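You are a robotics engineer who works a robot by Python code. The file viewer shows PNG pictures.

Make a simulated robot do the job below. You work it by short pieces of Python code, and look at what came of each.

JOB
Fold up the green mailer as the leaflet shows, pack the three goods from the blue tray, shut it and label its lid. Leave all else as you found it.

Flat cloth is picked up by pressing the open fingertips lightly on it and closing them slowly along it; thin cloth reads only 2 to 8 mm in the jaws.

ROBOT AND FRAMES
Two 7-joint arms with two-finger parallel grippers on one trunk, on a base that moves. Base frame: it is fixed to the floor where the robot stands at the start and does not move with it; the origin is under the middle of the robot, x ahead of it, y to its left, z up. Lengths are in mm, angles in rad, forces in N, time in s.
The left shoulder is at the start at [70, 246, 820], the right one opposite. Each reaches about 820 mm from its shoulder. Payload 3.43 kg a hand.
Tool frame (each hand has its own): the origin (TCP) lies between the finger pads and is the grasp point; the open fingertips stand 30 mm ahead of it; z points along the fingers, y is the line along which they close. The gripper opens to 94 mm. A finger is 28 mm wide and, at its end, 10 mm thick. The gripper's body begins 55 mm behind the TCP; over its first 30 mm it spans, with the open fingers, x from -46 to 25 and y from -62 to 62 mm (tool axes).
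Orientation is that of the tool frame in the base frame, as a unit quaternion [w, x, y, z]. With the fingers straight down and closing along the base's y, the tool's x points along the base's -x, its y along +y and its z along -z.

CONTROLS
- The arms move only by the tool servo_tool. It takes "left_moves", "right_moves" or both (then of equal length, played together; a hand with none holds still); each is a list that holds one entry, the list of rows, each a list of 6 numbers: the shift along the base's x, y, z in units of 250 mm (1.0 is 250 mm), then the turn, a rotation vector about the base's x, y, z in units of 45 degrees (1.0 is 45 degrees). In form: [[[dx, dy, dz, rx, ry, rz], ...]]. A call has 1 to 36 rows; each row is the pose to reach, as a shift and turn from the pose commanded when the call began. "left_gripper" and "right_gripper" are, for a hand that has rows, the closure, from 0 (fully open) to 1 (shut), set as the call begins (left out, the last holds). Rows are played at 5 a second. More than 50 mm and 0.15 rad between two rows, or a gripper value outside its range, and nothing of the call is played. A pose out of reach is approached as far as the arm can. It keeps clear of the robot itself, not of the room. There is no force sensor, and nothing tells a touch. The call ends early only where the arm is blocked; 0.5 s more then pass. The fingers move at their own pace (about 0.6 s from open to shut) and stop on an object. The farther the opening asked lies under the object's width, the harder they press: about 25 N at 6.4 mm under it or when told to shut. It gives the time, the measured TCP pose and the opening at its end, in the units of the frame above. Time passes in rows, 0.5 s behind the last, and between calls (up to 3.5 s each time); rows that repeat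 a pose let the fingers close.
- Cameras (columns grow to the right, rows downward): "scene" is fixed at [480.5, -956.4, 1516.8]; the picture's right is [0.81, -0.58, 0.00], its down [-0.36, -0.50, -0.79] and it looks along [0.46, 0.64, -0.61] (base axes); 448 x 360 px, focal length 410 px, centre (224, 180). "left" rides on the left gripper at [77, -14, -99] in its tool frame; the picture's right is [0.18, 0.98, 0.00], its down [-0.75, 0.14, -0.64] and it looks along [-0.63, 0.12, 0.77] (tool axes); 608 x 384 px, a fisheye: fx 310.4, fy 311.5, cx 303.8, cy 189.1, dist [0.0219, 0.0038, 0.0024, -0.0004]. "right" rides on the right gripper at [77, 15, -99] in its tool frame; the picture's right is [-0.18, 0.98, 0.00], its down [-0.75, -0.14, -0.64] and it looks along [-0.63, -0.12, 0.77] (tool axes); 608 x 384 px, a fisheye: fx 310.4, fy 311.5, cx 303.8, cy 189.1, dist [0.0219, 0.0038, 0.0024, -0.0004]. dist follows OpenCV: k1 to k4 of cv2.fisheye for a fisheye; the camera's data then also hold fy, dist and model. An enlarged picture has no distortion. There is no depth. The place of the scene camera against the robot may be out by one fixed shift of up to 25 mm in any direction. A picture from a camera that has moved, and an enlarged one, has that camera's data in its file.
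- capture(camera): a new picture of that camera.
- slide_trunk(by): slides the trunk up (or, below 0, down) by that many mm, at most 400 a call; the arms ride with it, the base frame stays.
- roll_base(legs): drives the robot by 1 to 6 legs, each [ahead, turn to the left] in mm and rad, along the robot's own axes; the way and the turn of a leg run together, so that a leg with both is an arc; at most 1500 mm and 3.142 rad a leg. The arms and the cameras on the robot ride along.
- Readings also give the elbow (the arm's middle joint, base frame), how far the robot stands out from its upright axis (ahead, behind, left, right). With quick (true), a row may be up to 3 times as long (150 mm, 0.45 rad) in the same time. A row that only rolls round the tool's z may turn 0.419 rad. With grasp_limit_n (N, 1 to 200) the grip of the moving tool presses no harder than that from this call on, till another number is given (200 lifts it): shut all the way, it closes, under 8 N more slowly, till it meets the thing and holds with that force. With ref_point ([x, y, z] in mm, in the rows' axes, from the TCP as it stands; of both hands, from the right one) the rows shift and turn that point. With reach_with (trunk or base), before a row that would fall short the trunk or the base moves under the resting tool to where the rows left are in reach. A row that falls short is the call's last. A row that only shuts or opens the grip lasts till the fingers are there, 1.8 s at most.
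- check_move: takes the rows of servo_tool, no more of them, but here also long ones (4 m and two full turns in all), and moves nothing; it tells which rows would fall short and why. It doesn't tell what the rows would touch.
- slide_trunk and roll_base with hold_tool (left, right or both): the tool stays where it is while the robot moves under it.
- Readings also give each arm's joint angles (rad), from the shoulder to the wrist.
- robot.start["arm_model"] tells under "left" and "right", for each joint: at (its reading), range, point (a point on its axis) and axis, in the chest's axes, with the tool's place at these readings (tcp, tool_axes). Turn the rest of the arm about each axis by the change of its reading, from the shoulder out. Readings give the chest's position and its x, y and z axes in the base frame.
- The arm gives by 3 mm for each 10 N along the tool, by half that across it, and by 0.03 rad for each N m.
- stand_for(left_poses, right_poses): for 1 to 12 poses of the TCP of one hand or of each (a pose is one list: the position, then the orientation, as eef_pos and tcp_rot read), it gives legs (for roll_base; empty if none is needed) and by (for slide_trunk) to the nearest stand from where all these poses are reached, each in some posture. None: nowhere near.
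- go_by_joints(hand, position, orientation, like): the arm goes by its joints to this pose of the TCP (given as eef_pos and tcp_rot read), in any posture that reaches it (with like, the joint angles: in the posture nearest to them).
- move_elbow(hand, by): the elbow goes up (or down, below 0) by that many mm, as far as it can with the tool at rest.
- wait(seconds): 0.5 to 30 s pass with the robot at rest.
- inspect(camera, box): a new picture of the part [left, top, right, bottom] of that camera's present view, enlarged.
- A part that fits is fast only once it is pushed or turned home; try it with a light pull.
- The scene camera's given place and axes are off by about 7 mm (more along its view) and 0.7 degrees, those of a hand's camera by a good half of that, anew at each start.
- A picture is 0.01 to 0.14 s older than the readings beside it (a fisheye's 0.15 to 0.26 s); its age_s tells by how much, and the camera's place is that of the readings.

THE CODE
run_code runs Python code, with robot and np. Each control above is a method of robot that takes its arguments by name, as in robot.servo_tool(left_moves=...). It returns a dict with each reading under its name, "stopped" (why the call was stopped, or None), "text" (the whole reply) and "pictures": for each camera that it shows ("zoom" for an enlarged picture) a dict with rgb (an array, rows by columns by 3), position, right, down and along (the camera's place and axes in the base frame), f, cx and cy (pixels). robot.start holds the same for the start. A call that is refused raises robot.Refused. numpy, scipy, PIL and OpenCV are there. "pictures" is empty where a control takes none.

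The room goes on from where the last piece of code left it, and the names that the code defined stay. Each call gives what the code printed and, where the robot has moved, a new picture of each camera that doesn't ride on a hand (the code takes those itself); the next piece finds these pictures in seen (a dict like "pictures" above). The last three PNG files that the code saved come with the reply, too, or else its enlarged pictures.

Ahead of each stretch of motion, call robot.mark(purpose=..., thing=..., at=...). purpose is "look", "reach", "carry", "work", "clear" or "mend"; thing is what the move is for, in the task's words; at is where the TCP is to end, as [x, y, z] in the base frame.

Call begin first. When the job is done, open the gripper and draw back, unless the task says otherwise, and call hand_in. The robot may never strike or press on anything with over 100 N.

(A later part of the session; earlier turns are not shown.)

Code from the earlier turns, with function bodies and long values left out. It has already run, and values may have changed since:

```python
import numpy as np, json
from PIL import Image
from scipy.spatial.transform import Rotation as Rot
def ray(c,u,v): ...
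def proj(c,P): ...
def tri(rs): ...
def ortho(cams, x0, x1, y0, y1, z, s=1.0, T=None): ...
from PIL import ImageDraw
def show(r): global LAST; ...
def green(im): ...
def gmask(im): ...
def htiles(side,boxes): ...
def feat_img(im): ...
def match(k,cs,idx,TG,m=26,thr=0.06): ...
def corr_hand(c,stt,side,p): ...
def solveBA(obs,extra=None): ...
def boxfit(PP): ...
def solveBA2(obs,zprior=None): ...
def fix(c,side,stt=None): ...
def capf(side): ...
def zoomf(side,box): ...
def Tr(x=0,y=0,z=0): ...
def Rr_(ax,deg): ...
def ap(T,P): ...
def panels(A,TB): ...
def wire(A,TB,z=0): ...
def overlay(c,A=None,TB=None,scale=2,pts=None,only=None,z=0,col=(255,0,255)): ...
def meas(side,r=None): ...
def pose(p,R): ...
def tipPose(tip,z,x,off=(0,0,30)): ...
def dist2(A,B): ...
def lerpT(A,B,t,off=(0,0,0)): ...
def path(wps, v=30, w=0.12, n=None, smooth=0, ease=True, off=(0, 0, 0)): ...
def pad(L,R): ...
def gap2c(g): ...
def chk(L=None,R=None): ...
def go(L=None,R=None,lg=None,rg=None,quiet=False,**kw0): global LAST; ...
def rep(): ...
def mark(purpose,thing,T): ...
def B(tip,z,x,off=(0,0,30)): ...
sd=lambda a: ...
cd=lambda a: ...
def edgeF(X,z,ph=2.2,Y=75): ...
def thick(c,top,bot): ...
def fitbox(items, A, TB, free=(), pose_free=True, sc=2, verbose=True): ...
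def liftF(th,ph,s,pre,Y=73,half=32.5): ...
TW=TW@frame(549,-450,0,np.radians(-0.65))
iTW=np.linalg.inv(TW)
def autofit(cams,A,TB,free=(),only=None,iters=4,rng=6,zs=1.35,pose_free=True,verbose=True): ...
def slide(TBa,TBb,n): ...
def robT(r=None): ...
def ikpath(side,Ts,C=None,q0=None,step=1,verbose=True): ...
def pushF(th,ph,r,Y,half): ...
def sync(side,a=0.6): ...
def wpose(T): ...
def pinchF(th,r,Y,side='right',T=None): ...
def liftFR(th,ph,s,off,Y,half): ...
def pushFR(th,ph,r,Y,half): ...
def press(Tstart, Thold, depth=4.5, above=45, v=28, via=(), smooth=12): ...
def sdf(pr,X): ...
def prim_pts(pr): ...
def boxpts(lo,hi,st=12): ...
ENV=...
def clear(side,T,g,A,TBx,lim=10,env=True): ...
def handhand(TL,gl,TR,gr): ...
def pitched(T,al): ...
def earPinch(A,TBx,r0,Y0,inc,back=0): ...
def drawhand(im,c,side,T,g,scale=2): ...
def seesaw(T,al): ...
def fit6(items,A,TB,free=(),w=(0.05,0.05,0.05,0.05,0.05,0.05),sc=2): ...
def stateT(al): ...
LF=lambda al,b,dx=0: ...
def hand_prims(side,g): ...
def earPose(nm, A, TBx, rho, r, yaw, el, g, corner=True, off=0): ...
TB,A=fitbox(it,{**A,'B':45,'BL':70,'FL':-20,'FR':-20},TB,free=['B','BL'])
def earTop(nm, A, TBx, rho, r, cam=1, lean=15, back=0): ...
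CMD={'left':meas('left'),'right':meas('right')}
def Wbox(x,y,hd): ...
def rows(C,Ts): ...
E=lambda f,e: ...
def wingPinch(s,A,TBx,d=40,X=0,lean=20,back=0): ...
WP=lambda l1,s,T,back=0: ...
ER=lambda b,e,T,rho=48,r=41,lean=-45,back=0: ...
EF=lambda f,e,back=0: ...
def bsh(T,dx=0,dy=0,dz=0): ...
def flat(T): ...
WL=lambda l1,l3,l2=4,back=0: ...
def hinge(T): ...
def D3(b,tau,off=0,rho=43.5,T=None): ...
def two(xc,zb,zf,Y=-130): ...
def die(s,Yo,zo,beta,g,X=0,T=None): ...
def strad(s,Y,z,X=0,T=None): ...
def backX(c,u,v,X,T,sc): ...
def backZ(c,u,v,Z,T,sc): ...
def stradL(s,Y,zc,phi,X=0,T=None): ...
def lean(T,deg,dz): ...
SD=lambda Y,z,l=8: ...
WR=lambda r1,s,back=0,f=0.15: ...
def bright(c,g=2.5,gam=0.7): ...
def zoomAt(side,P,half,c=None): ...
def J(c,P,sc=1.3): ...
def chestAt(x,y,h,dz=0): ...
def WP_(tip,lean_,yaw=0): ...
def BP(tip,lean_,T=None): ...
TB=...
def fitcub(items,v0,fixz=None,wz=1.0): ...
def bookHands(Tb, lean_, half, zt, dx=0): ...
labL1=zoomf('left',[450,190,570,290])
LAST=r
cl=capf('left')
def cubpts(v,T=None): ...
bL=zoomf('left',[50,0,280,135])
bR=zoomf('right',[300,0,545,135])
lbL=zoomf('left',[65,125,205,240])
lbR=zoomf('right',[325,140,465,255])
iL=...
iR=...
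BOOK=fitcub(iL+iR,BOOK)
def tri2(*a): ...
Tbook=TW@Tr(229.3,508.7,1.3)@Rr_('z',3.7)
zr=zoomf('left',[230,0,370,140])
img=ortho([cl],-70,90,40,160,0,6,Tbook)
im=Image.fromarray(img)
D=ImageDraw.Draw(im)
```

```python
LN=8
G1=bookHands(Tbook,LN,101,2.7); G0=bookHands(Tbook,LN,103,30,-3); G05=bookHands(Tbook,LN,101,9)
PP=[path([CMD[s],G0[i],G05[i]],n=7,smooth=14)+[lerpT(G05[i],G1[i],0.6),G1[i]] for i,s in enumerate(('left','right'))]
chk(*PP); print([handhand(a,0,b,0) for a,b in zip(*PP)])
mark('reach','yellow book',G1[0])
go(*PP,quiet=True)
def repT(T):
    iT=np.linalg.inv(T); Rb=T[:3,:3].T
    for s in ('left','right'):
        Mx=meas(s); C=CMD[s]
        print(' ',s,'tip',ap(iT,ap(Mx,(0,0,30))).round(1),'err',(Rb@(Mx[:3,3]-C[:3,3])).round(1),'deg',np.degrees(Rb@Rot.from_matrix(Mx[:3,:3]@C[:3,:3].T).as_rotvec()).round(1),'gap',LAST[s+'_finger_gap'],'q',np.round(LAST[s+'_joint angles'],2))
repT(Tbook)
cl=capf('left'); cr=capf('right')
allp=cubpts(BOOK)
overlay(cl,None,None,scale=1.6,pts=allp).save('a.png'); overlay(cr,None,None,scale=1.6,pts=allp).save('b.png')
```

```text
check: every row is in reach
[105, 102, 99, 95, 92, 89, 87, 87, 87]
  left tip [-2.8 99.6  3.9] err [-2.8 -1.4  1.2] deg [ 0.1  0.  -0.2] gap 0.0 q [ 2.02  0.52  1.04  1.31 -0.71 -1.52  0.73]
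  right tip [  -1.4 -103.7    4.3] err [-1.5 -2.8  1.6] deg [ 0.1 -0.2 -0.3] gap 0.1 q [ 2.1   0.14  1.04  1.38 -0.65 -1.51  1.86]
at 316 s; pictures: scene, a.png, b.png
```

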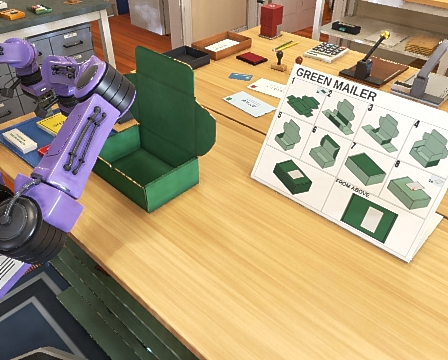

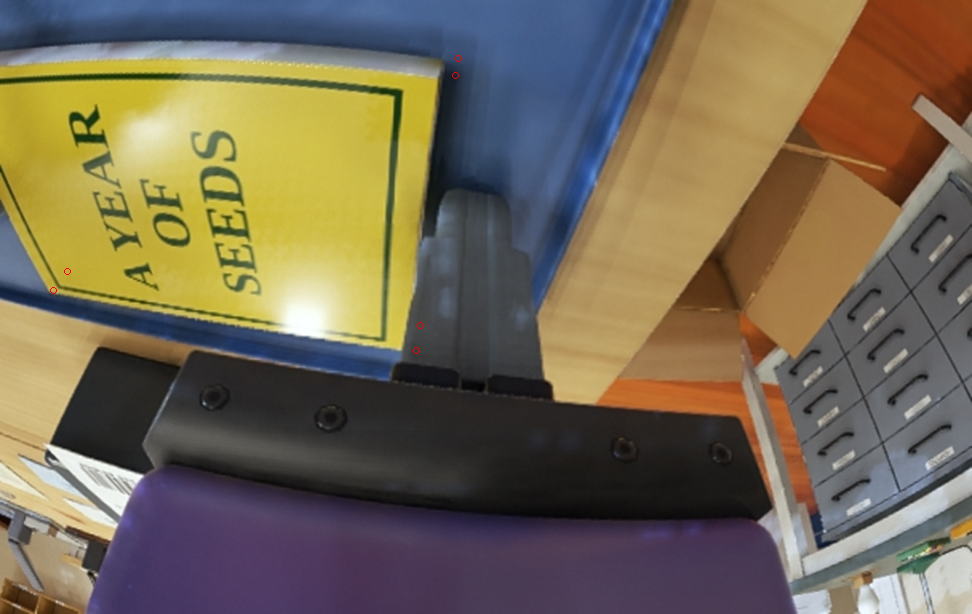

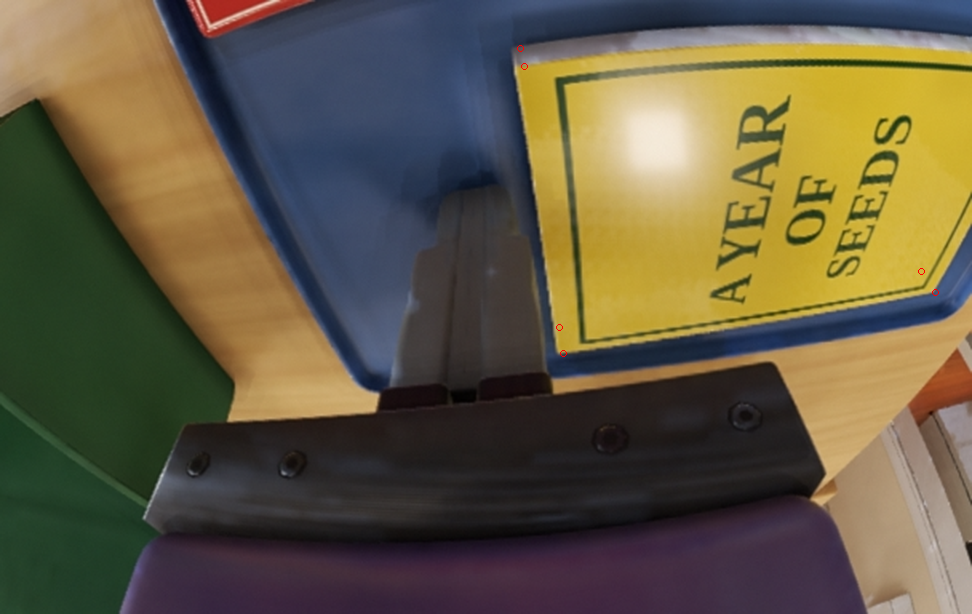

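```python
zl_=zoomf('left',[230,20,350,160]); zr_=zoomf('right',[255,15,375,160])
overlay(bright(zl_,1.6),None,None,scale=1.4).save('a.png'); overlay(bright(zr_,1.6),None,None,scale=1.4).save('b.png')
i2=[(cl,1.6,(439,77),'FL',1),(cl,1.6,(444,60),'FL',0),(cl,1.6,(402,349),'BL',1),(cl,1.6,(50,290),'BR',1)]
fitcub(i2,BOOK,1.3,10)
i3=[(cr,1.6,(516,66),'FR',1),(cr,1.6,(513,46),'FR',0),(cr,1.6,(557,353),'BR',1),(cr,1.6,(934,292),'BL',1)]
fitcub(i3,BOOK,1.3,10); print(LAST['chest axes'],LAST['chest position'],LAST['robot x, y, heading'])
```

```text
x,y,z0,yaw,dx,dy,h [229.2 506.3   1.3   3.  108.  166.3  12.3] res [0.2 0.2 0.7 0.5]
x,y,z0,yaw,dx,dy,h [227.6 505.5   1.3   3.4 105.8 168.6  13.6] res [0.1 0.1 0.1 0.1]
[[0.8121, 0.5835, 0.0], [-0.5835, 0.8121, 0.0], [0.0, 0.0, 1.0]] [325.6, -199.5, 1022.2] [324.3, -200.2, 0.626]
at 316 s; pictures: a.png, b.png
```

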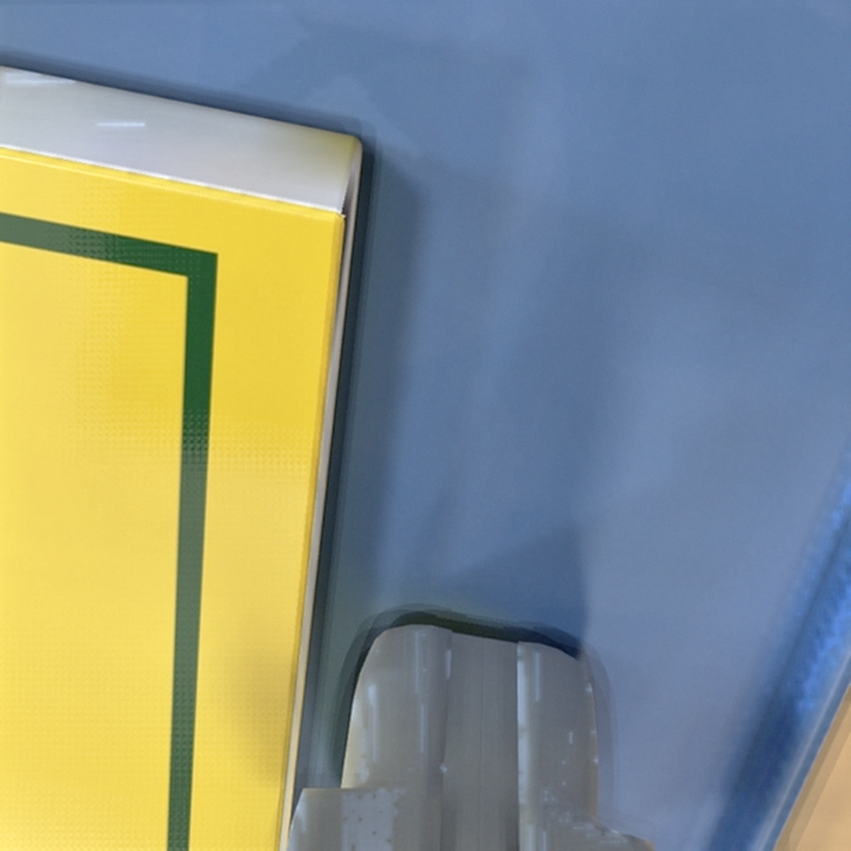

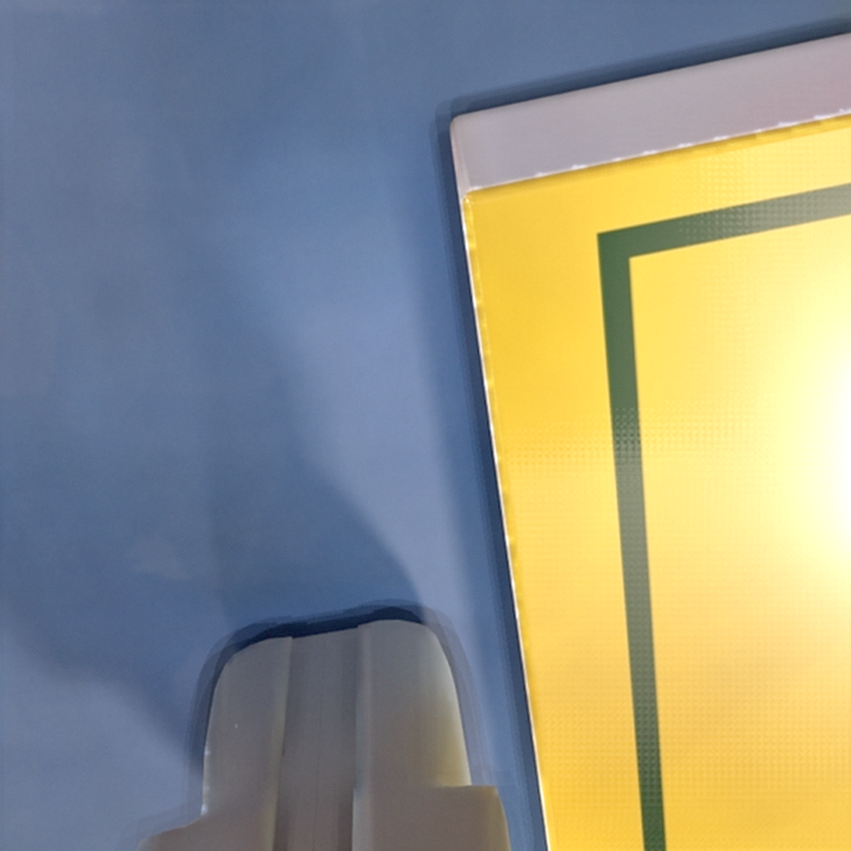

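```python
for s,c,pts in (('left',zl_,[(415,625),(365,660),(352,700),(343,785),(302,790),(290,845),(590,680),(597,800),(650,840),(450,632),(520,642)]),('right',zr_,[(385,620),(447,655),(462,700),(470,783),(498,787),(507,845),(213,690),(203,810),(140,845),(292,638),(360,627)])):
    Tm=meas(s); print(s,[backX(c,u,v,14,Tm,1.4)[1:].round(1).tolist() for u,v in pts])
for s,c,pts in (('left',cl,[(422,240),(400,360),(529,256),(541,378),(392,366),(551,381)]),('right',cr,[(417,253),(394,386),(527,238),(545,372),(380,393),(551,375)])):
    Tm=meas(s); print(s,[backX(c,u,v,14,Tm,1.6)[1:].round(1).tolist() for u,v in pts])
# book's end edges in tool frames
for s,c,pts in (('left',zl_,[(343,215),(308,550),(280,845)]),('right',zr_,[(467,193),(510,550),(547,845)])):
    print(s,[backZ(c,u,v,12.5,Tbook,1.4).round(1).tolist() for u,v in pts])
```

```text
left [[-8.6, 25.9], [-12.4, 18.3], [-12.9, 11.5], [-12.6, -0.9], [-15.5, -2.4], [-15.6, -9.5], [6.5, 21.4], [6.4, 2.6], [10.2, -1.7], [-5.6, 25.7], [0.5, 26.1]]
right [[4.7, 33.1], [10.1, 24.8], [11.0, 16.8], [11.1, 4.4], [13.2, 3.3], [13.4, -4.3], [-10.4, 25.2], [-9.6, 6.2], [-14.2, 2.6], [-3.7, 32.6], [2.5, 32.5]]
left [[-15.9, -3.4], [-15.8, -42.7], [10.3, -3.1], [10.0, -42.6], [-17.0, -44.4], [11.9, -43.1]]
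right [[-14.4, 3.3], [-13.7, -39.0], [12.6, 2.6], [13.5, -39.7], [-16.2, -40.4], [14.5, -40.5]]
left [[-52.8, 81.8, 12.5], [-27.0, 81.7, 12.5], [4.3, 81.9, 12.5]]
right [[-54.7, -86.8, 12.5], [-28.2, -87.2, 12.5], [2.8, -87.5, 12.5]]
at 316 s; pictures: none, as the robot has not moved
```

```python
def bh(Tb,yl,yr,zt,dx=0):
    return bookHands(Tb,LN,yl,zt,dx)[0],bookHands(Tb,LN,yr,zt,dx)[1]
S1=bh(Tbook,90.8,92.7,2.1,3.5)
PP=[[lerpT(CMD[s],S1[i],t) for t in (0.4,0.7,0.9,1)] for i,s in enumerate(('left','right'))]
mark('reach','yellow book',S1[0])
go(*PP,quiet=True); repT(Tbook)
zl_=zoomf('left',[230,20,350,160]); zr_=zoomf('right',[255,15,375,160])
overlay(bright(zl_,1.6),None,None,scale=1.2).save('a.png'); overlay(bright(zr_,1.6),None,None,scale=1.2).save('b.png')
```

```text
left tip [ 0.7 91.4  3.8] err [-2.8  0.4  1.7] deg [ 0.4 -0.  -0.1] gap 0.0 q [ 2.03  0.49  1.03  1.3  -0.71 -1.51  0.74]
  right tip [  2.  -96.9   4. ] err [-1.5 -4.   1.9] deg [-0.3 -0.1 -0.1] gap 0.1 q [ 2.09  0.12  1.04  1.33 -0.64 -1.53  1.84]
at 317 s; pictures: scene, a.png, b.png
```

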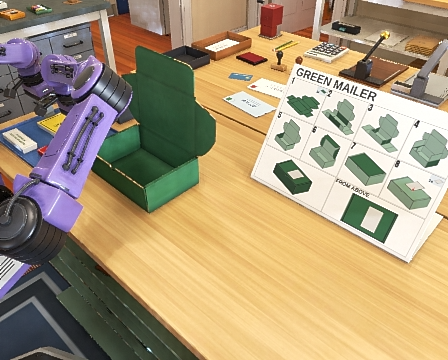

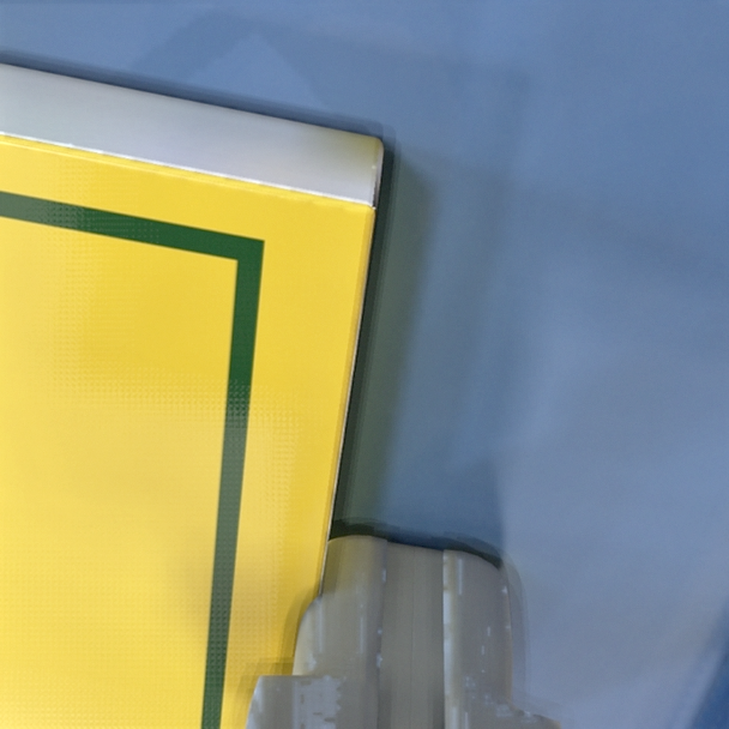

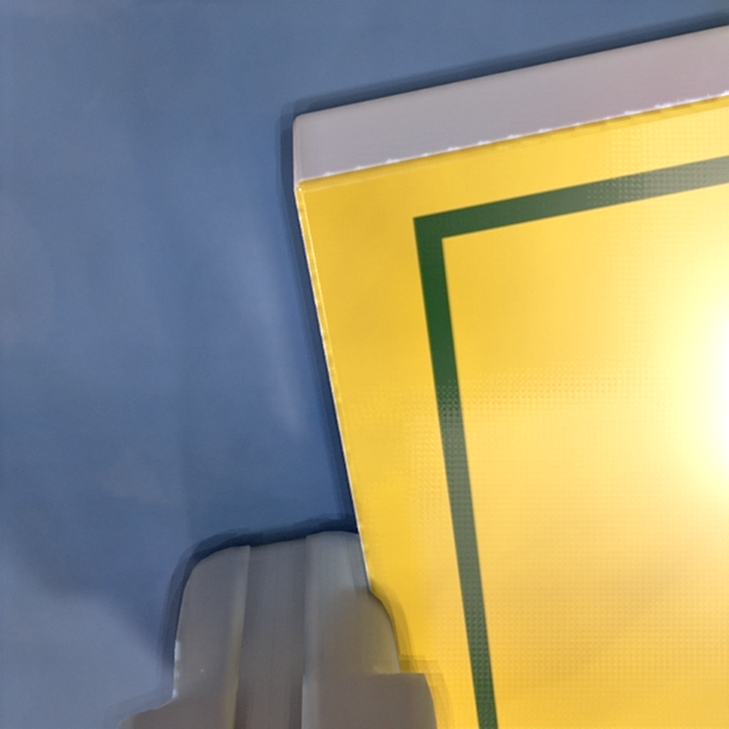

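```python
YL,YR=88.8,90.7
def bh2(Tb,zt=2.1): return bh(Tb,YL,YR,zt,3.5)
seq=[Tbook,Tbook@Tr(z=1),Tbook@Tr(z=6),Tbook@Tr(-1,0,14),Tbook@Tr(-3,0,24)]
PP=list(zip(*[bh2(T) for T in seq])); PP=[list(p) for p in PP]
mark('carry','yellow book',PP[0][-1])
go(*PP,quiet=True); Tbk=seq[-1]; repT(Tbk)
cl=capf('left'); cr=capf('right')
overlay(cl,None,None,scale=1.6).save('a.png'); overlay(cr,A,TB,scale=1.6,only=['L1','L2','base','DL']).save('b.png')
zl_=zoomf('left',[230,20,350,160]); overlay(bright(zl_,1.6),None,None,scale=1.2).save('c.png')
```

```text
left tip [ 1.6 91.8  1.9] err [-1.9  2.5 -0.2] deg [0.8 0.  0.3] gap 0.0 q [ 2.06  0.5   1.05  1.3  -0.68 -1.57  0.77]
  right tip [  4.1 -94.8   1.6] err [ 0.5 -3.8 -0.5] deg [-0.6 -0.1 -0.3] gap 0.1 q [ 2.12  0.12  1.07  1.32 -0.6  -1.59  1.86]
at 319 s; pictures: scene, a.png, b.png, c.png
```

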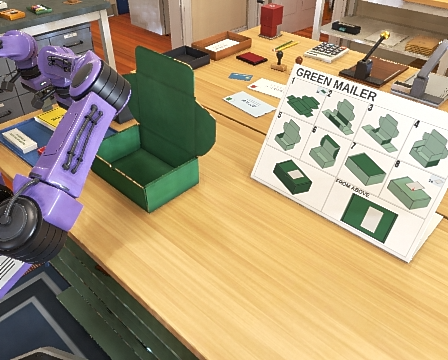

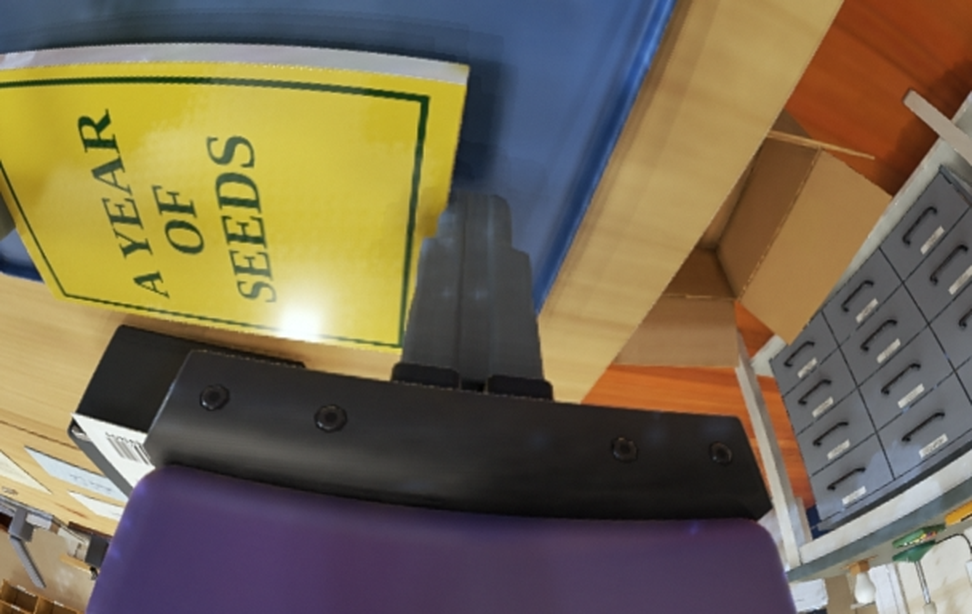

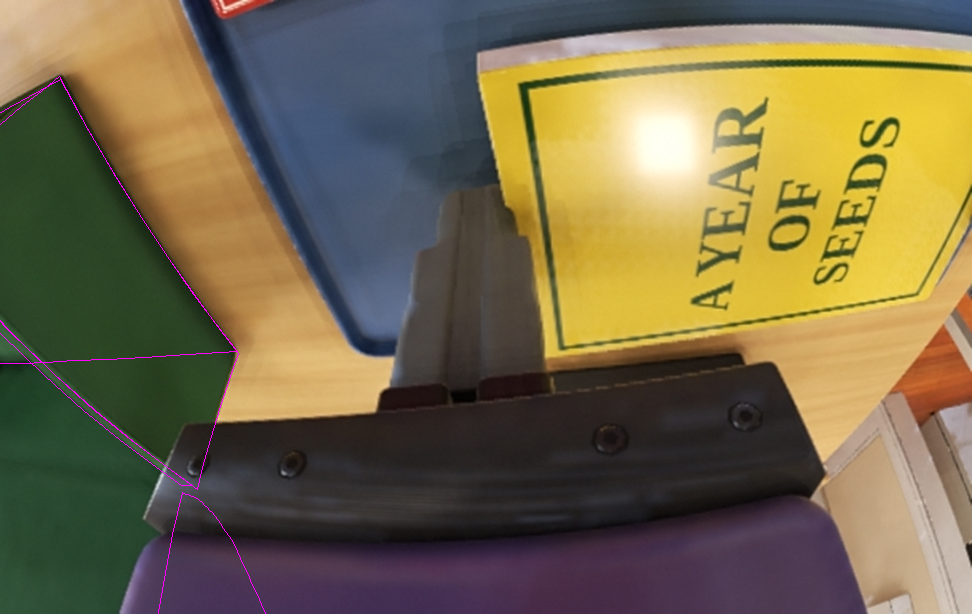

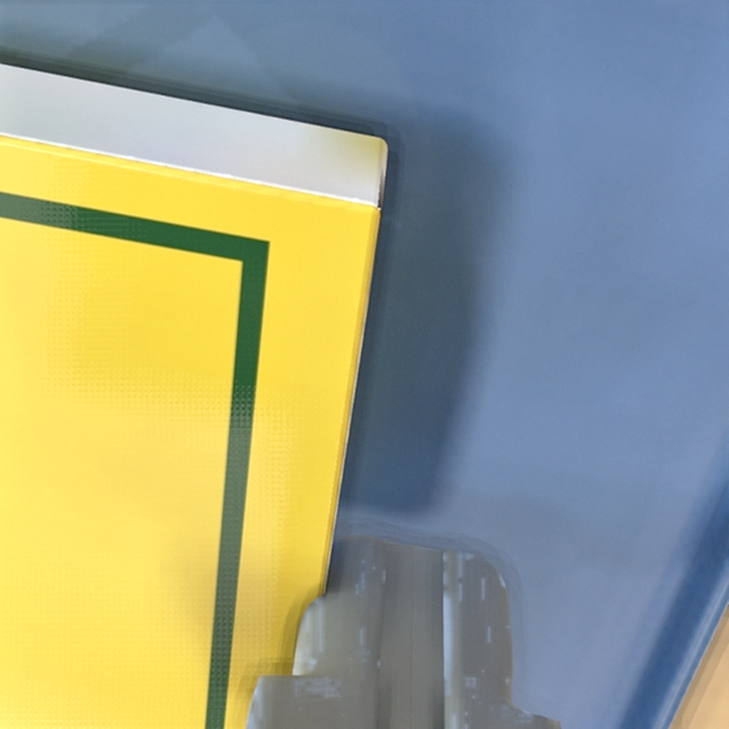

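```python
Tov=TB@Tr(6,1.5,92)
wps=[Tbk,TW@Tr(214,495,100)@Rr_('z',3.2),TW@Tr(212,300,108)@Rr_('z',1),TB@Tr(0,20,100),Tov]
seq=path(wps,v=19,w=0.1,smooth=50); print(len(seq))
PP=[list(p) for p in zip(*[bh2(T) for T in seq])]
chk(*PP)
for s,P in zip(('left','right'),PP):
    q,o=ikpath(s,P,verbose=False); print(s,o[:,0].max().round(2),o[:,2].min().round(2),o[:,3].min().round(2))
    print([clear(s,T,0,A,TB,14) for T in P[::3]])
print([ap(iTW,T[:3,3]).round().tolist() for T in seq[::3]])
```

```text
26
check: every row is in reach
left 0.0 0.16 0.26
[{'f+|goods': 4, 'f-|goods': 4}, {}, {}, {}, {}, {}, {}, {}, {}]
right 0.0 0.37 0.34
[{'f+|goods': 4, 'f-|goods': 4}, {}, {}, {}, {}, {}, {}, {}, {}]
[[224.0, 505.0, 37.0], [219.0, 488.0, 71.0], [215.0, 453.0, 95.0], [213.0, 403.0, 103.0], [213.0, 349.0, 106.0], [217.0, 294.0, 106.0], [224.0, 245.0, 105.0], [233.0, 202.0, 102.0], [242.0, 164.0, 97.0]]
at 319 s; pictures: scene
```

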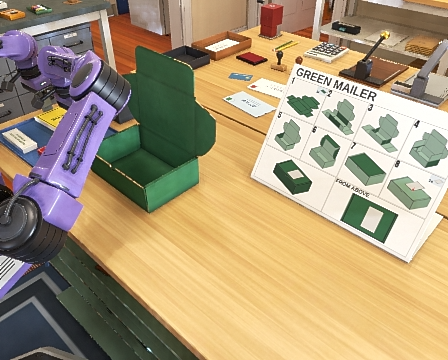

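```python
YL,YR=88.2,90.1
PP=[list(p) for p in zip(*[bh2(T) for T in seq])]
mark('carry','yellow book',bh2(TB@Tr(6,1.5,0))[0])
go(*PP,quiet=True); Tbk=seq[-1]; repT(Tbk); repT(TB)
cl=capf('left'); cr=capf('right')
overlay(cl,A,TB,scale=1.6,only=['L2','R2','base','F','B']).save('a.png'); overlay(cr,A,TB,scale=1.6,only=['L2','R2','base','F','B']).save('b.png')
```

```text
left tip [ 2.1 90.6  1.6] err [-1.4  1.7 -0.5] deg [1.3 0.  0.3] gap 0.0 q [ 2.18 -0.3   1.2   0.94 -0.35 -1.73  1.21]
  right tip [  3.2 -96.5   1.1] err [-0.4 -6.1 -1. ] deg [-0.7 -0.2 -0.2] gap 0.1 q [ 2.71  1.29  0.82  2.1  -0.58 -2.1   1.87]
  left tip [ 8.1 92.1 93.6] err [-1.4  1.7 -0.5] deg [1.3 0.  0.3] gap 0.0 q [ 2.18 -0.3   1.2   0.94 -0.35 -1.73  1.21]
  right tip [  9.2 -95.   93.1] err [-0.4 -6.1 -1. ] deg [-0.7 -0.2 -0.2] gap 0.1 q [ 2.71  1.29  0.82  2.1  -0.58 -2.1   1.87]
at 324 s; pictures: scene, a.png, b.png
```

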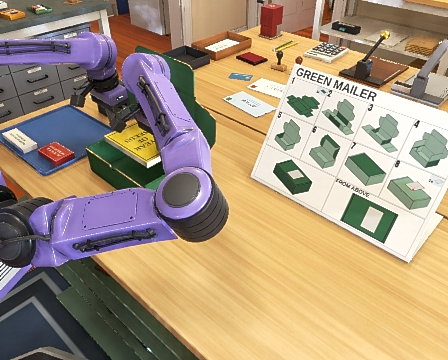

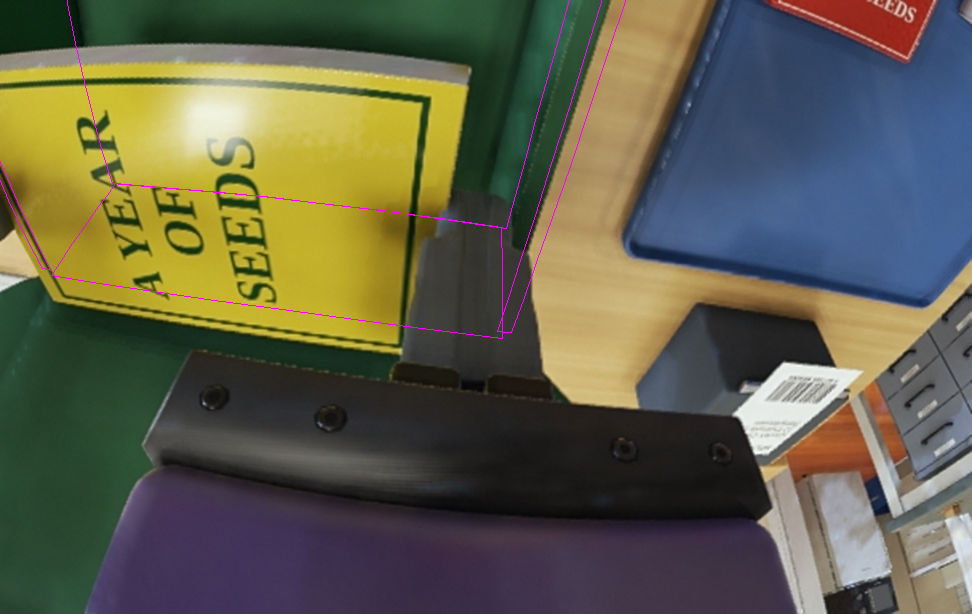

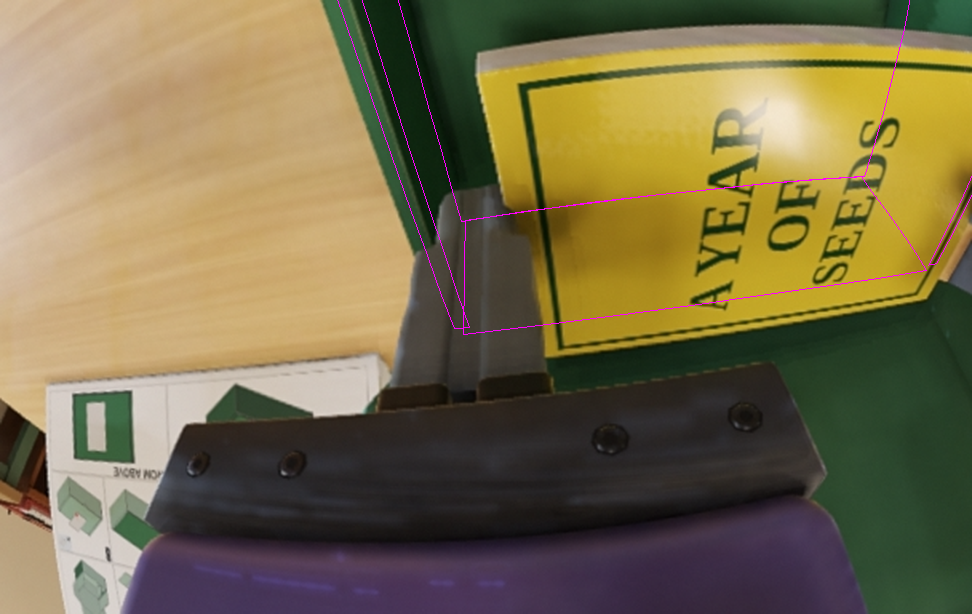

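```python
zl_=zoomf('left',[290,60,400,170]); zr_=zoomf('right',[205,60,315,170])
overlay(bright(zl_,2),None,None,scale=1.3).save('a.png'); overlay(bright(zr_,2),None,None,scale=1.3).save('b.png')
for nm,c in (('L',zl_),('R',zr_)):
    sg=1 if nm=='L' else -1
    print(nm,[(Y,(proj(c,np.array([ap(TB,(0,sg*Y,75.5))]))[0]*1.3).round().tolist()) for Y in (105,110,115,120,125)])
```

```text
L [(105, [226.0, 434.0]), (110, [286.0, 444.0]), (115, [346.0, 454.0]), (120, [405.0, 463.0]), (125, [464.0, 473.0])]
R [(105, [550.0, 391.0]), (110, [487.0, 402.0]), (115, [424.0, 412.0]), (120, [362.0, 422.0]), (125, [301.0, 432.0])]
at 324 s; pictures: a.png, b.png
```

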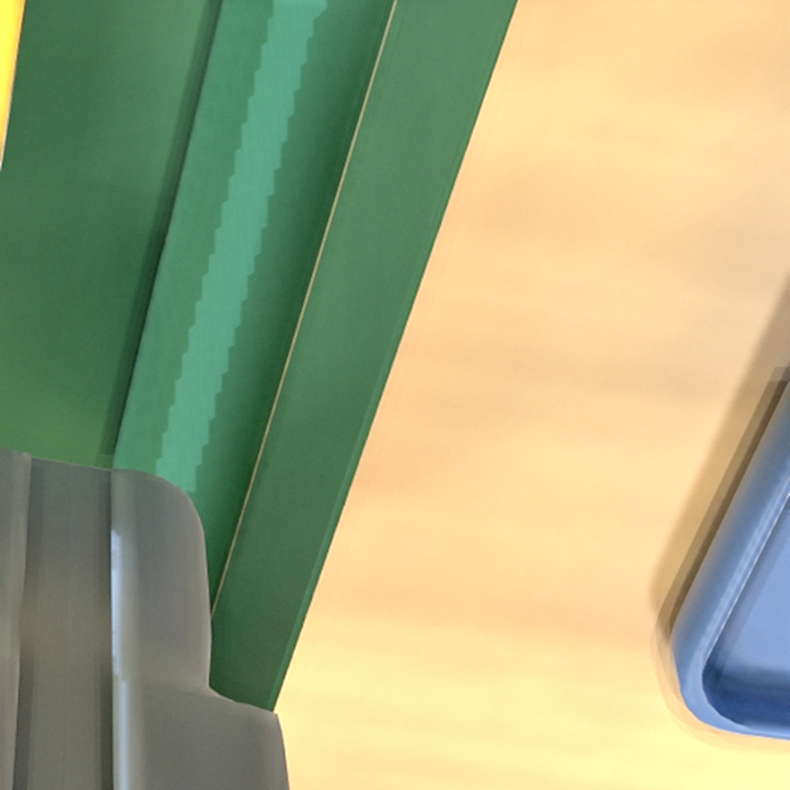

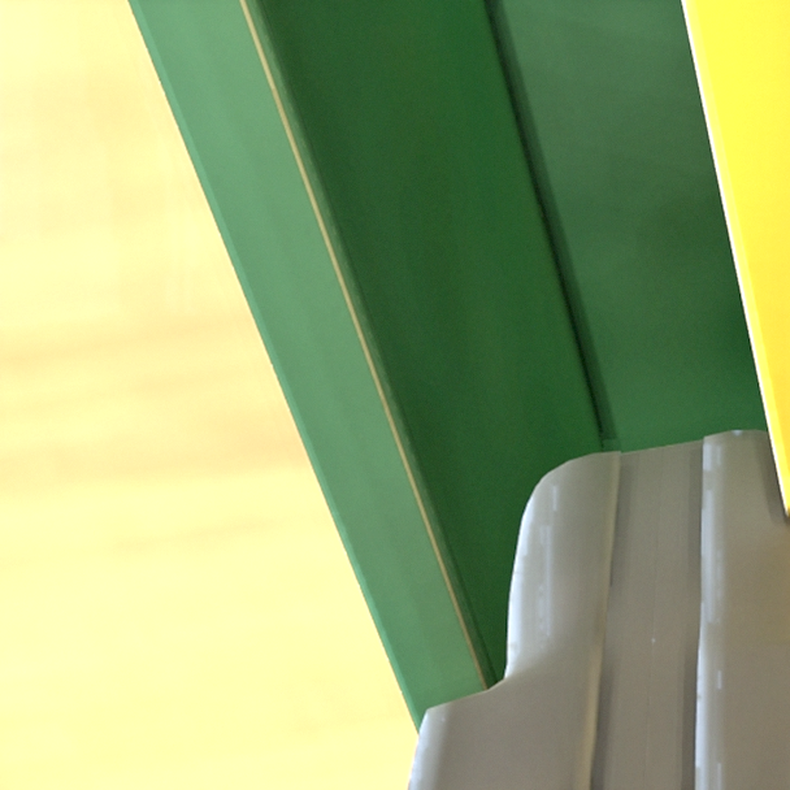

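```python
Tdn=TB@Tr(6,0.2,-1)
seq=path([Tbk,TB@Tr(6,0.2,76),TB@Tr(6,0.2,7)],v=11,smooth=8)+[TB@Tr(6,0.2,3),TB@Tr(6,0.2,0.5),Tdn]
PP=[list(p) for p in zip(*[bh2(T) for T in seq])]; print(len(seq)); chk(*PP)
print([clear(s,P[-1],0,A,TB,12) for s,P in zip(('left','right'),PP)])
k=5
go(PP[0][:k],PP[1][:k],quiet=True); repT(TB)
zl_=zoomf('left',[260,60,400,200]); zr_=zoomf('right',[205,60,345,200])
overlay(bright(zl_,2),None,None,scale=1.3).save('a.png'); overlay(bright(zr_,2),None,None,scale=1.3).save('b.png')
```

```text
13
check: every row is in reach
[{'f+|base': 0, 'f+|table': 2, 'f+|L2': 11, 'f+|L3': 11, 'carr|L2': 9, 'carr|L3': 9, 'f-|base': 0, 'f-|table': 2, 'body|FL': 11, 'body|L1': 6, 'body|L2': 5, 'body|L3': 5}, {'f+|base': 0, 'f+|table': 2, 'f-|base': 0, 'f-|table': 2, 'f-|R2': 9, 'f-|R3': 9, 'carr|R2': 7, 'carr|R3': 7, 'body|FR': 11, 'body|R1': 6, 'body|R2': 5, 'body|R3': 5}]
  left tip [ 8.6 91.8 50.3] err [-0.9  2.8 -1.3] deg [ 1.2 -0.1  0.2] gap 0.0 q [ 2.15 -0.29  1.15  1.01 -0.42 -1.6   1.19]
  right tip [  9.2 -94.6  52.4] err [-0.3 -4.3  0.8] deg [-0.8 -0.1 -0. ] gap 0.1 q [ 2.65  1.34  0.78  2.16 -0.72 -2.01  1.84]
at 326 s; pictures: scene, a.png, b.png
```

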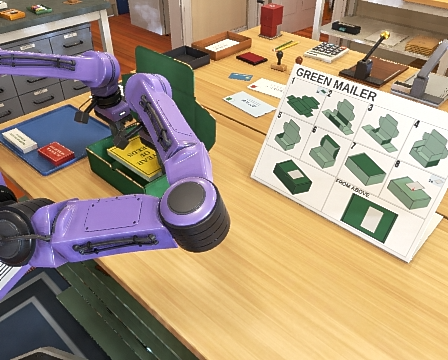

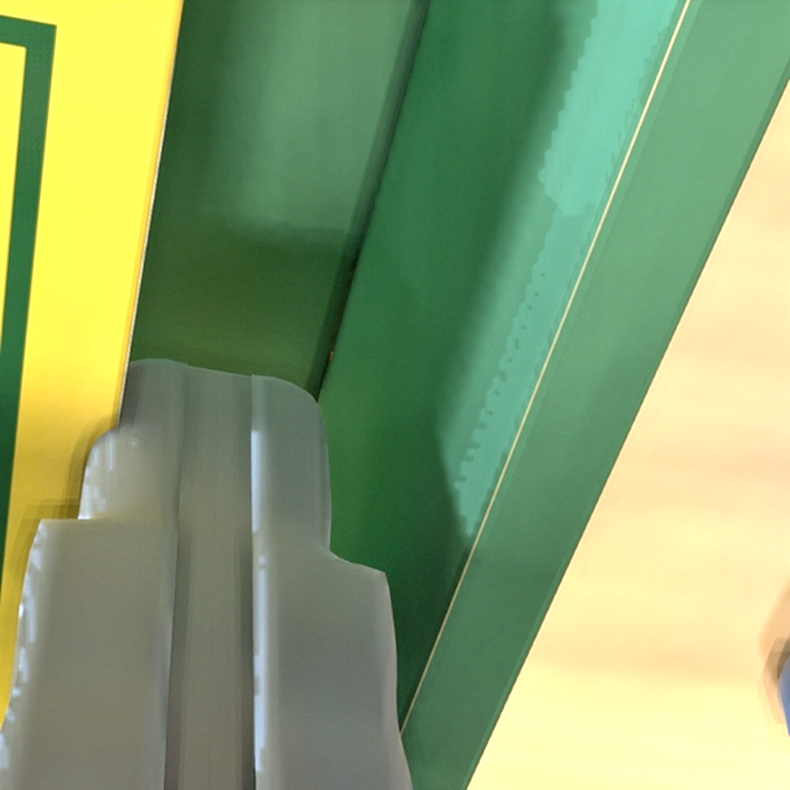

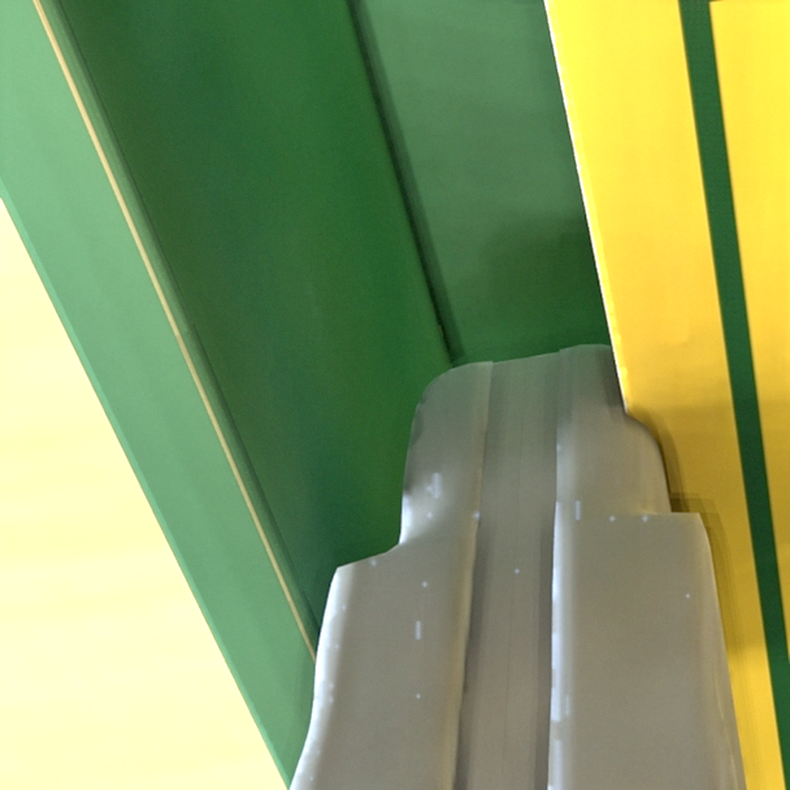

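```python
go(PP[0][k:],PP[1][k:],quiet=True); repT(TB)
R1=bh(TB@Tr(6,0.2,0),94.3,96.3,2.6,3.5)
mark('clear','yellow book',R1[0])
go(*[[lerpT(CMD[s],R1[i],t) for t in (0.5,1)] for i,s in enumerate(('left','right'))],quiet=True); repT(TB)
zl_=zoomf('left',[230,40,390,200]); zr_=zoomf('right',[215,40,375,200])
overlay(bright(zl_,2),None,None,scale=1.3).save('a.png'); overlay(bright(zr_,2),None,None,scale=1.3).save('b.png')
```

```text
left tip [ 8.5 92.8  1.3] err [-1.   3.8  0.2] deg [ 1.1 -0.1  0.3] gap 0.0 q [ 2.08 -0.29  1.11  1.07 -0.52 -1.48  1.18]
  right tip [  9.4 -95.5   1.3] err [-0.1 -5.2  0.2] deg [-0.8 -0.1 -0. ] gap 0.1 q [ 2.56  1.39  0.73  2.21 -0.9  -1.88  1.79]
  left tip [ 6.9 92.   4.3] err [-2.8 -2.7  1.7] deg [ 0.2 -0.2  0.1] gap 0.0 q [ 2.08 -0.28  1.11  1.09 -0.52 -1.46  1.18]
  right tip [  6.9 -98.3   2.8] err [-2.5 -2.1  0.2] deg [-0.2  0.1 -0. ] gap 0.1 q [ 2.57  1.41  0.73  2.22 -0.89 -1.9   1.79]
at 329 s; pictures: scene, a.png, b.png
```

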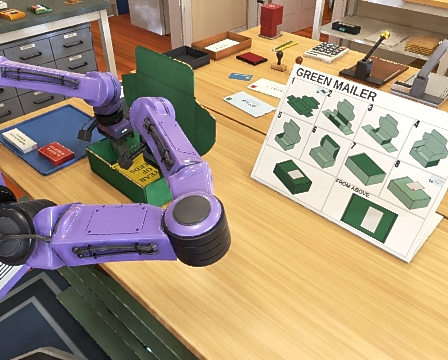

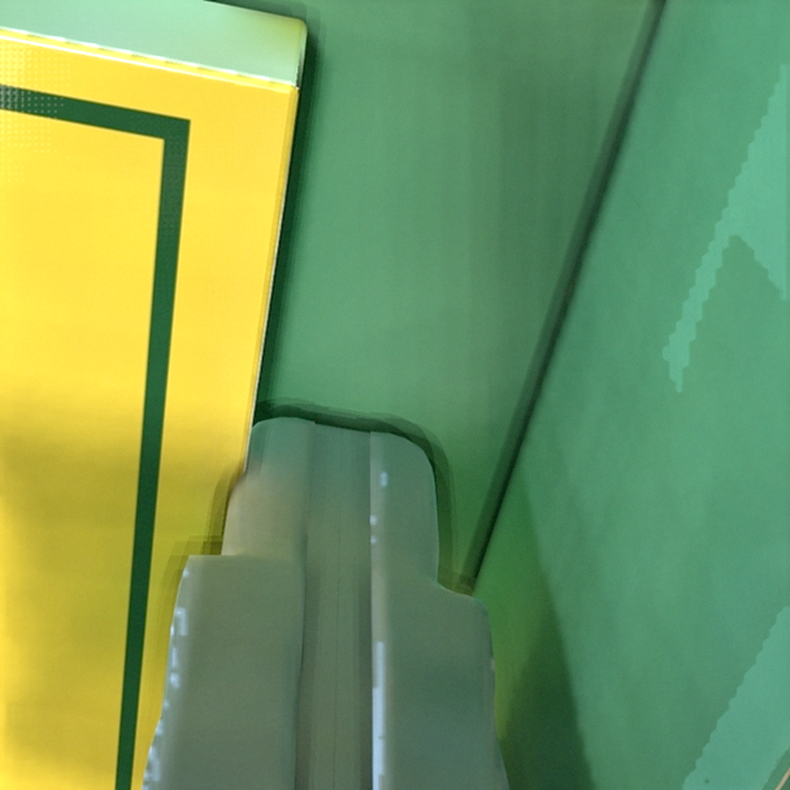

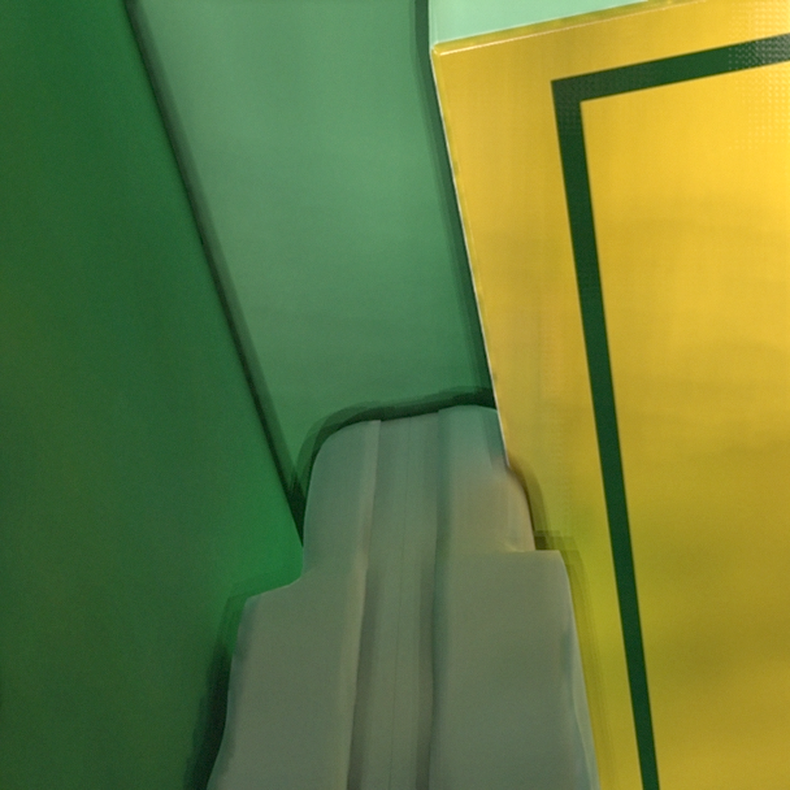

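```python
def LP(l): return tipPose((0,0,0),(sd(l),0,-cd(l)),(-cd(l),0,-sd(l)))
def GO(v,s,z,l=10,dx=0,dy=0): return TW@Tr(v[0]+dx,v[1]+dy,z)@Rr_('z',v[3]+90*s)@LP(l)
RED=np.array([128.5,397.5,3,3.8,58,91,13.5]); WHITE=np.array([91,536.5,3,0.5,41.5,127,12.6])
U0=bh(TB@Tr(6,0.2,0),96.3,96.5,4,3.5); U1=bh(TB@Tr(6,0.2,0),96.3,96.5,20,2); U2=bh(TB@Tr(6,0.2,0),95,95,88,-2)
P0=[[U0[i]]+path([U0[i],U1[i],U2[i]],n=5) for i in (0,1)]
HW=GO(WHITE,-1,55); HRd=GO(RED,1,55)
midL=TW@Tr(185,400,125)@Rr_('z',-45)@LP(10); midR=TW@Tr(165,230,125)@Rr_('z',40)@LP(9)
mid2R=TW@Tr(132,385,112)@Rr_('z',88)@LP(10); mid2L=TW@Tr(100,525,105)@Rr_('z',-85)@LP(10)
PL=path([U2[0],bsh(U2[0],dz=20,dx=-5,dy=8),midL,mid2L,HW],n=18,smooth=30); PR=path([U2[1],bsh(U2[1],dz=22,dx=-5,dy=8),midR,mid2R,HRd],n=18,smooth=30)
print([np.round(dist2(a,b),2).tolist() for a,b in zip(PR[:-1],PR[1:])][7:10],[np.round(dist2(a,b),2).tolist() for a,b in zip(PL[:-1],PL[1:])][7:10])
chk(P0[0]+PL,P0[1]+PR)
print([handhand(a,54,b,76) for a,b in zip(PL,PR)])
ENV.pop('goods',None)
print([clear('left',T,54,A,TB,12) for T in PL]); print([clear('right',T,76,A,TB,12) for T in PR])
for s,P in (('left',P0[0]+PL),('right',P0[1]+PR)):
    q,o=ikpath(s,P,verbose=False); print(s,q.round(2),o[:,0].max().round(2),o[:,2].min().round(2),o[:,3].min().round(2))
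```

```text
[[24.39, 0.12], [22.63, 0.12], [21.73, 0.12]] [[22.88, 0.11], [23.49, 0.11], [23.52, 0.11]]
check: every row is in reach
[76, 79, 76, 72, 68, 65, 64, 64, 66, 70, 71, 70, 71, 74, 77, 78, 79, 79]
[{}, {}, {}, {}, {}, {}, {}, {}, {}, {}, {}, {}, {}, {}, {}, {}, {}, {}]
[{}, {}, {}, {}, {}, {}, {}, {}, {}, {}, {}, {}, {}, {}, {}, {}, {}, {}]
left [ 2.16  0.86  1.22  1.84 -0.48 -1.8  -0.53] 0.0 0.18 0.27
right [ 2.1   0.38  1.36  1.77 -0.66 -1.56  0.57] 0.0 0.26 0.36
at 329 s; pictures: scene
```

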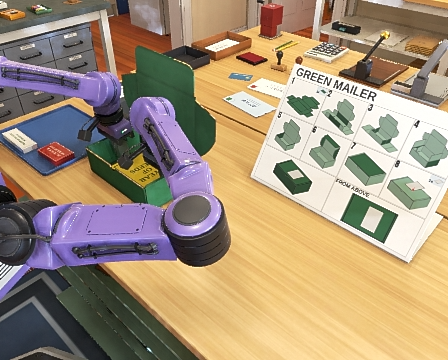

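```python
mark('clear','yellow book',U2[0])
go(P0[0],P0[1],quiet=True)
mark('reach','white box and red tin',GO(WHITE,-1,5.2))
go(PL,PR,lg=56,rg=76,quiet=True); repT(TW)
cl=capf('left'); cr=capf('right')
allp=np.vstack([cubpts(v) for v in (RED,WHITE)])
overlay(cl,None,None,scale=1.6,pts=allp).save('a.png'); overlay(cr,None,None,scale=1.6,pts=allp).save('b.png')
```

```text
left tip [ 88.8 535.1  56. ] err [-2.2 -1.4  1. ] deg [-0.  -0.1 -0.1] gap 55.9 q [ 1.88  0.88  1.51  1.8  -0.54 -1.96 -0.4 ]
  right tip [126.7 394.6  55.2] err [-1.7 -2.9  0.2] deg [-0.   0.2 -0.1] gap 75.6 q [ 2.    0.39  1.43  1.74 -0.71 -1.63  0.6 ]
at 335 s; pictures: scene, a.png, b.png
```

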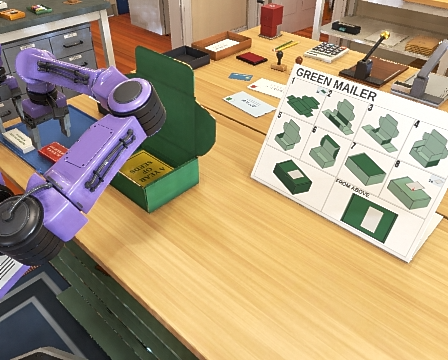

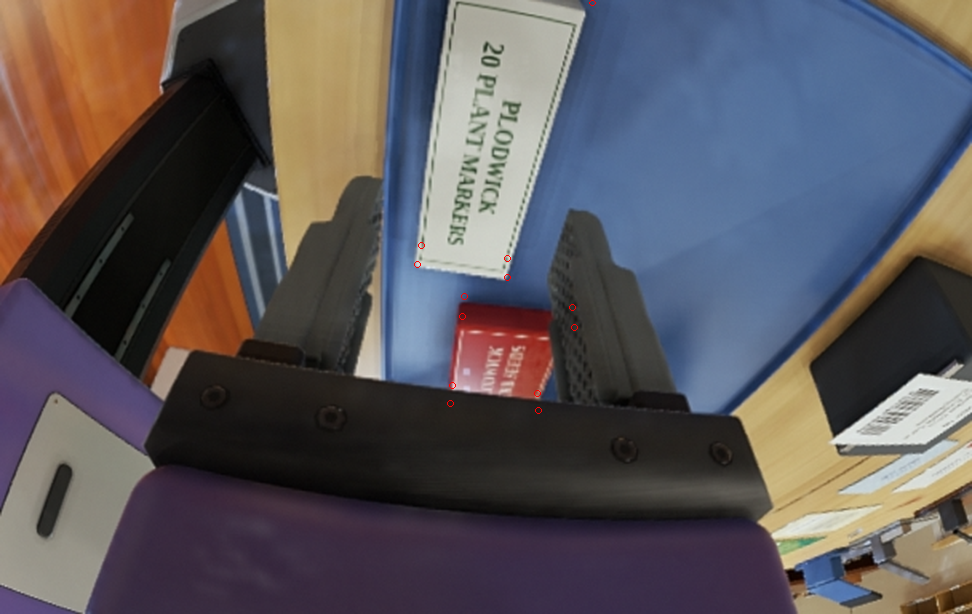

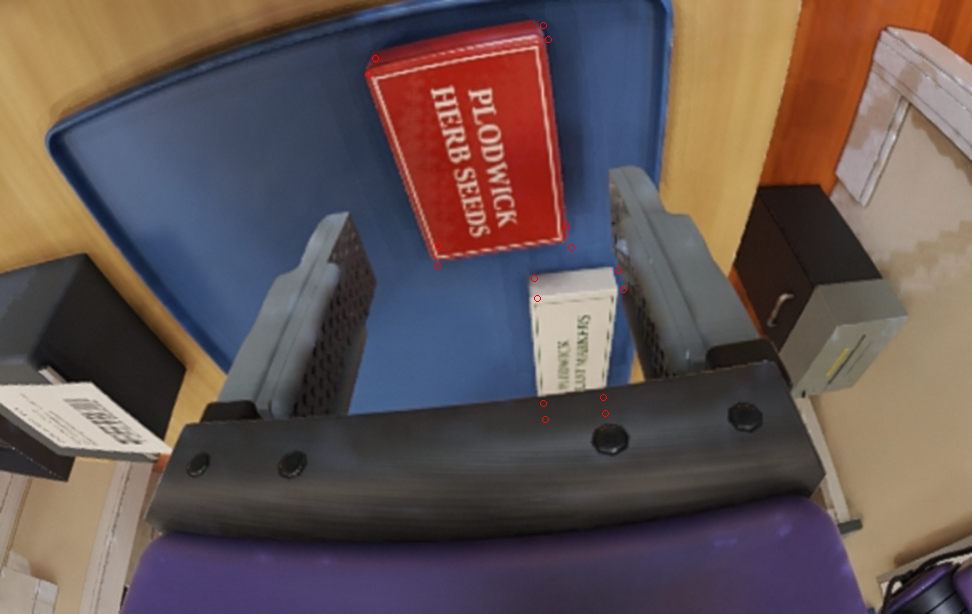

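```python
pw=[backZ(cl,u,v,15.3,TW,1.6)[:2] for u,v in [(415,267),(505,281),(586,12),(448,-2)]]; print(np.round(pw,1))
pr=[backZ(cr,u,v,16.3,TW,1.6)[:2] for u,v in [(365,72),(545,35),(568,243),(433,262)]]; print(np.round(pr,1),np.mean(pr,0))
print('rim foot',backZ(cl,395,150,3,TW,1.6).round(1))
```

```text
[[ 69.6 470.4]
 [111.8 470.2]
 [110.4 596.5]
 [ 67.6 591.6]]
[[161.4 353.1]
 [103.6 348.8]
 [ 97.9 438.5]
 [155.9 441.8]] [129.68 395.54]
rim foot [ 54.9 523.3   3. ]
at 335 s; pictures: none, as the robot has not moved
```

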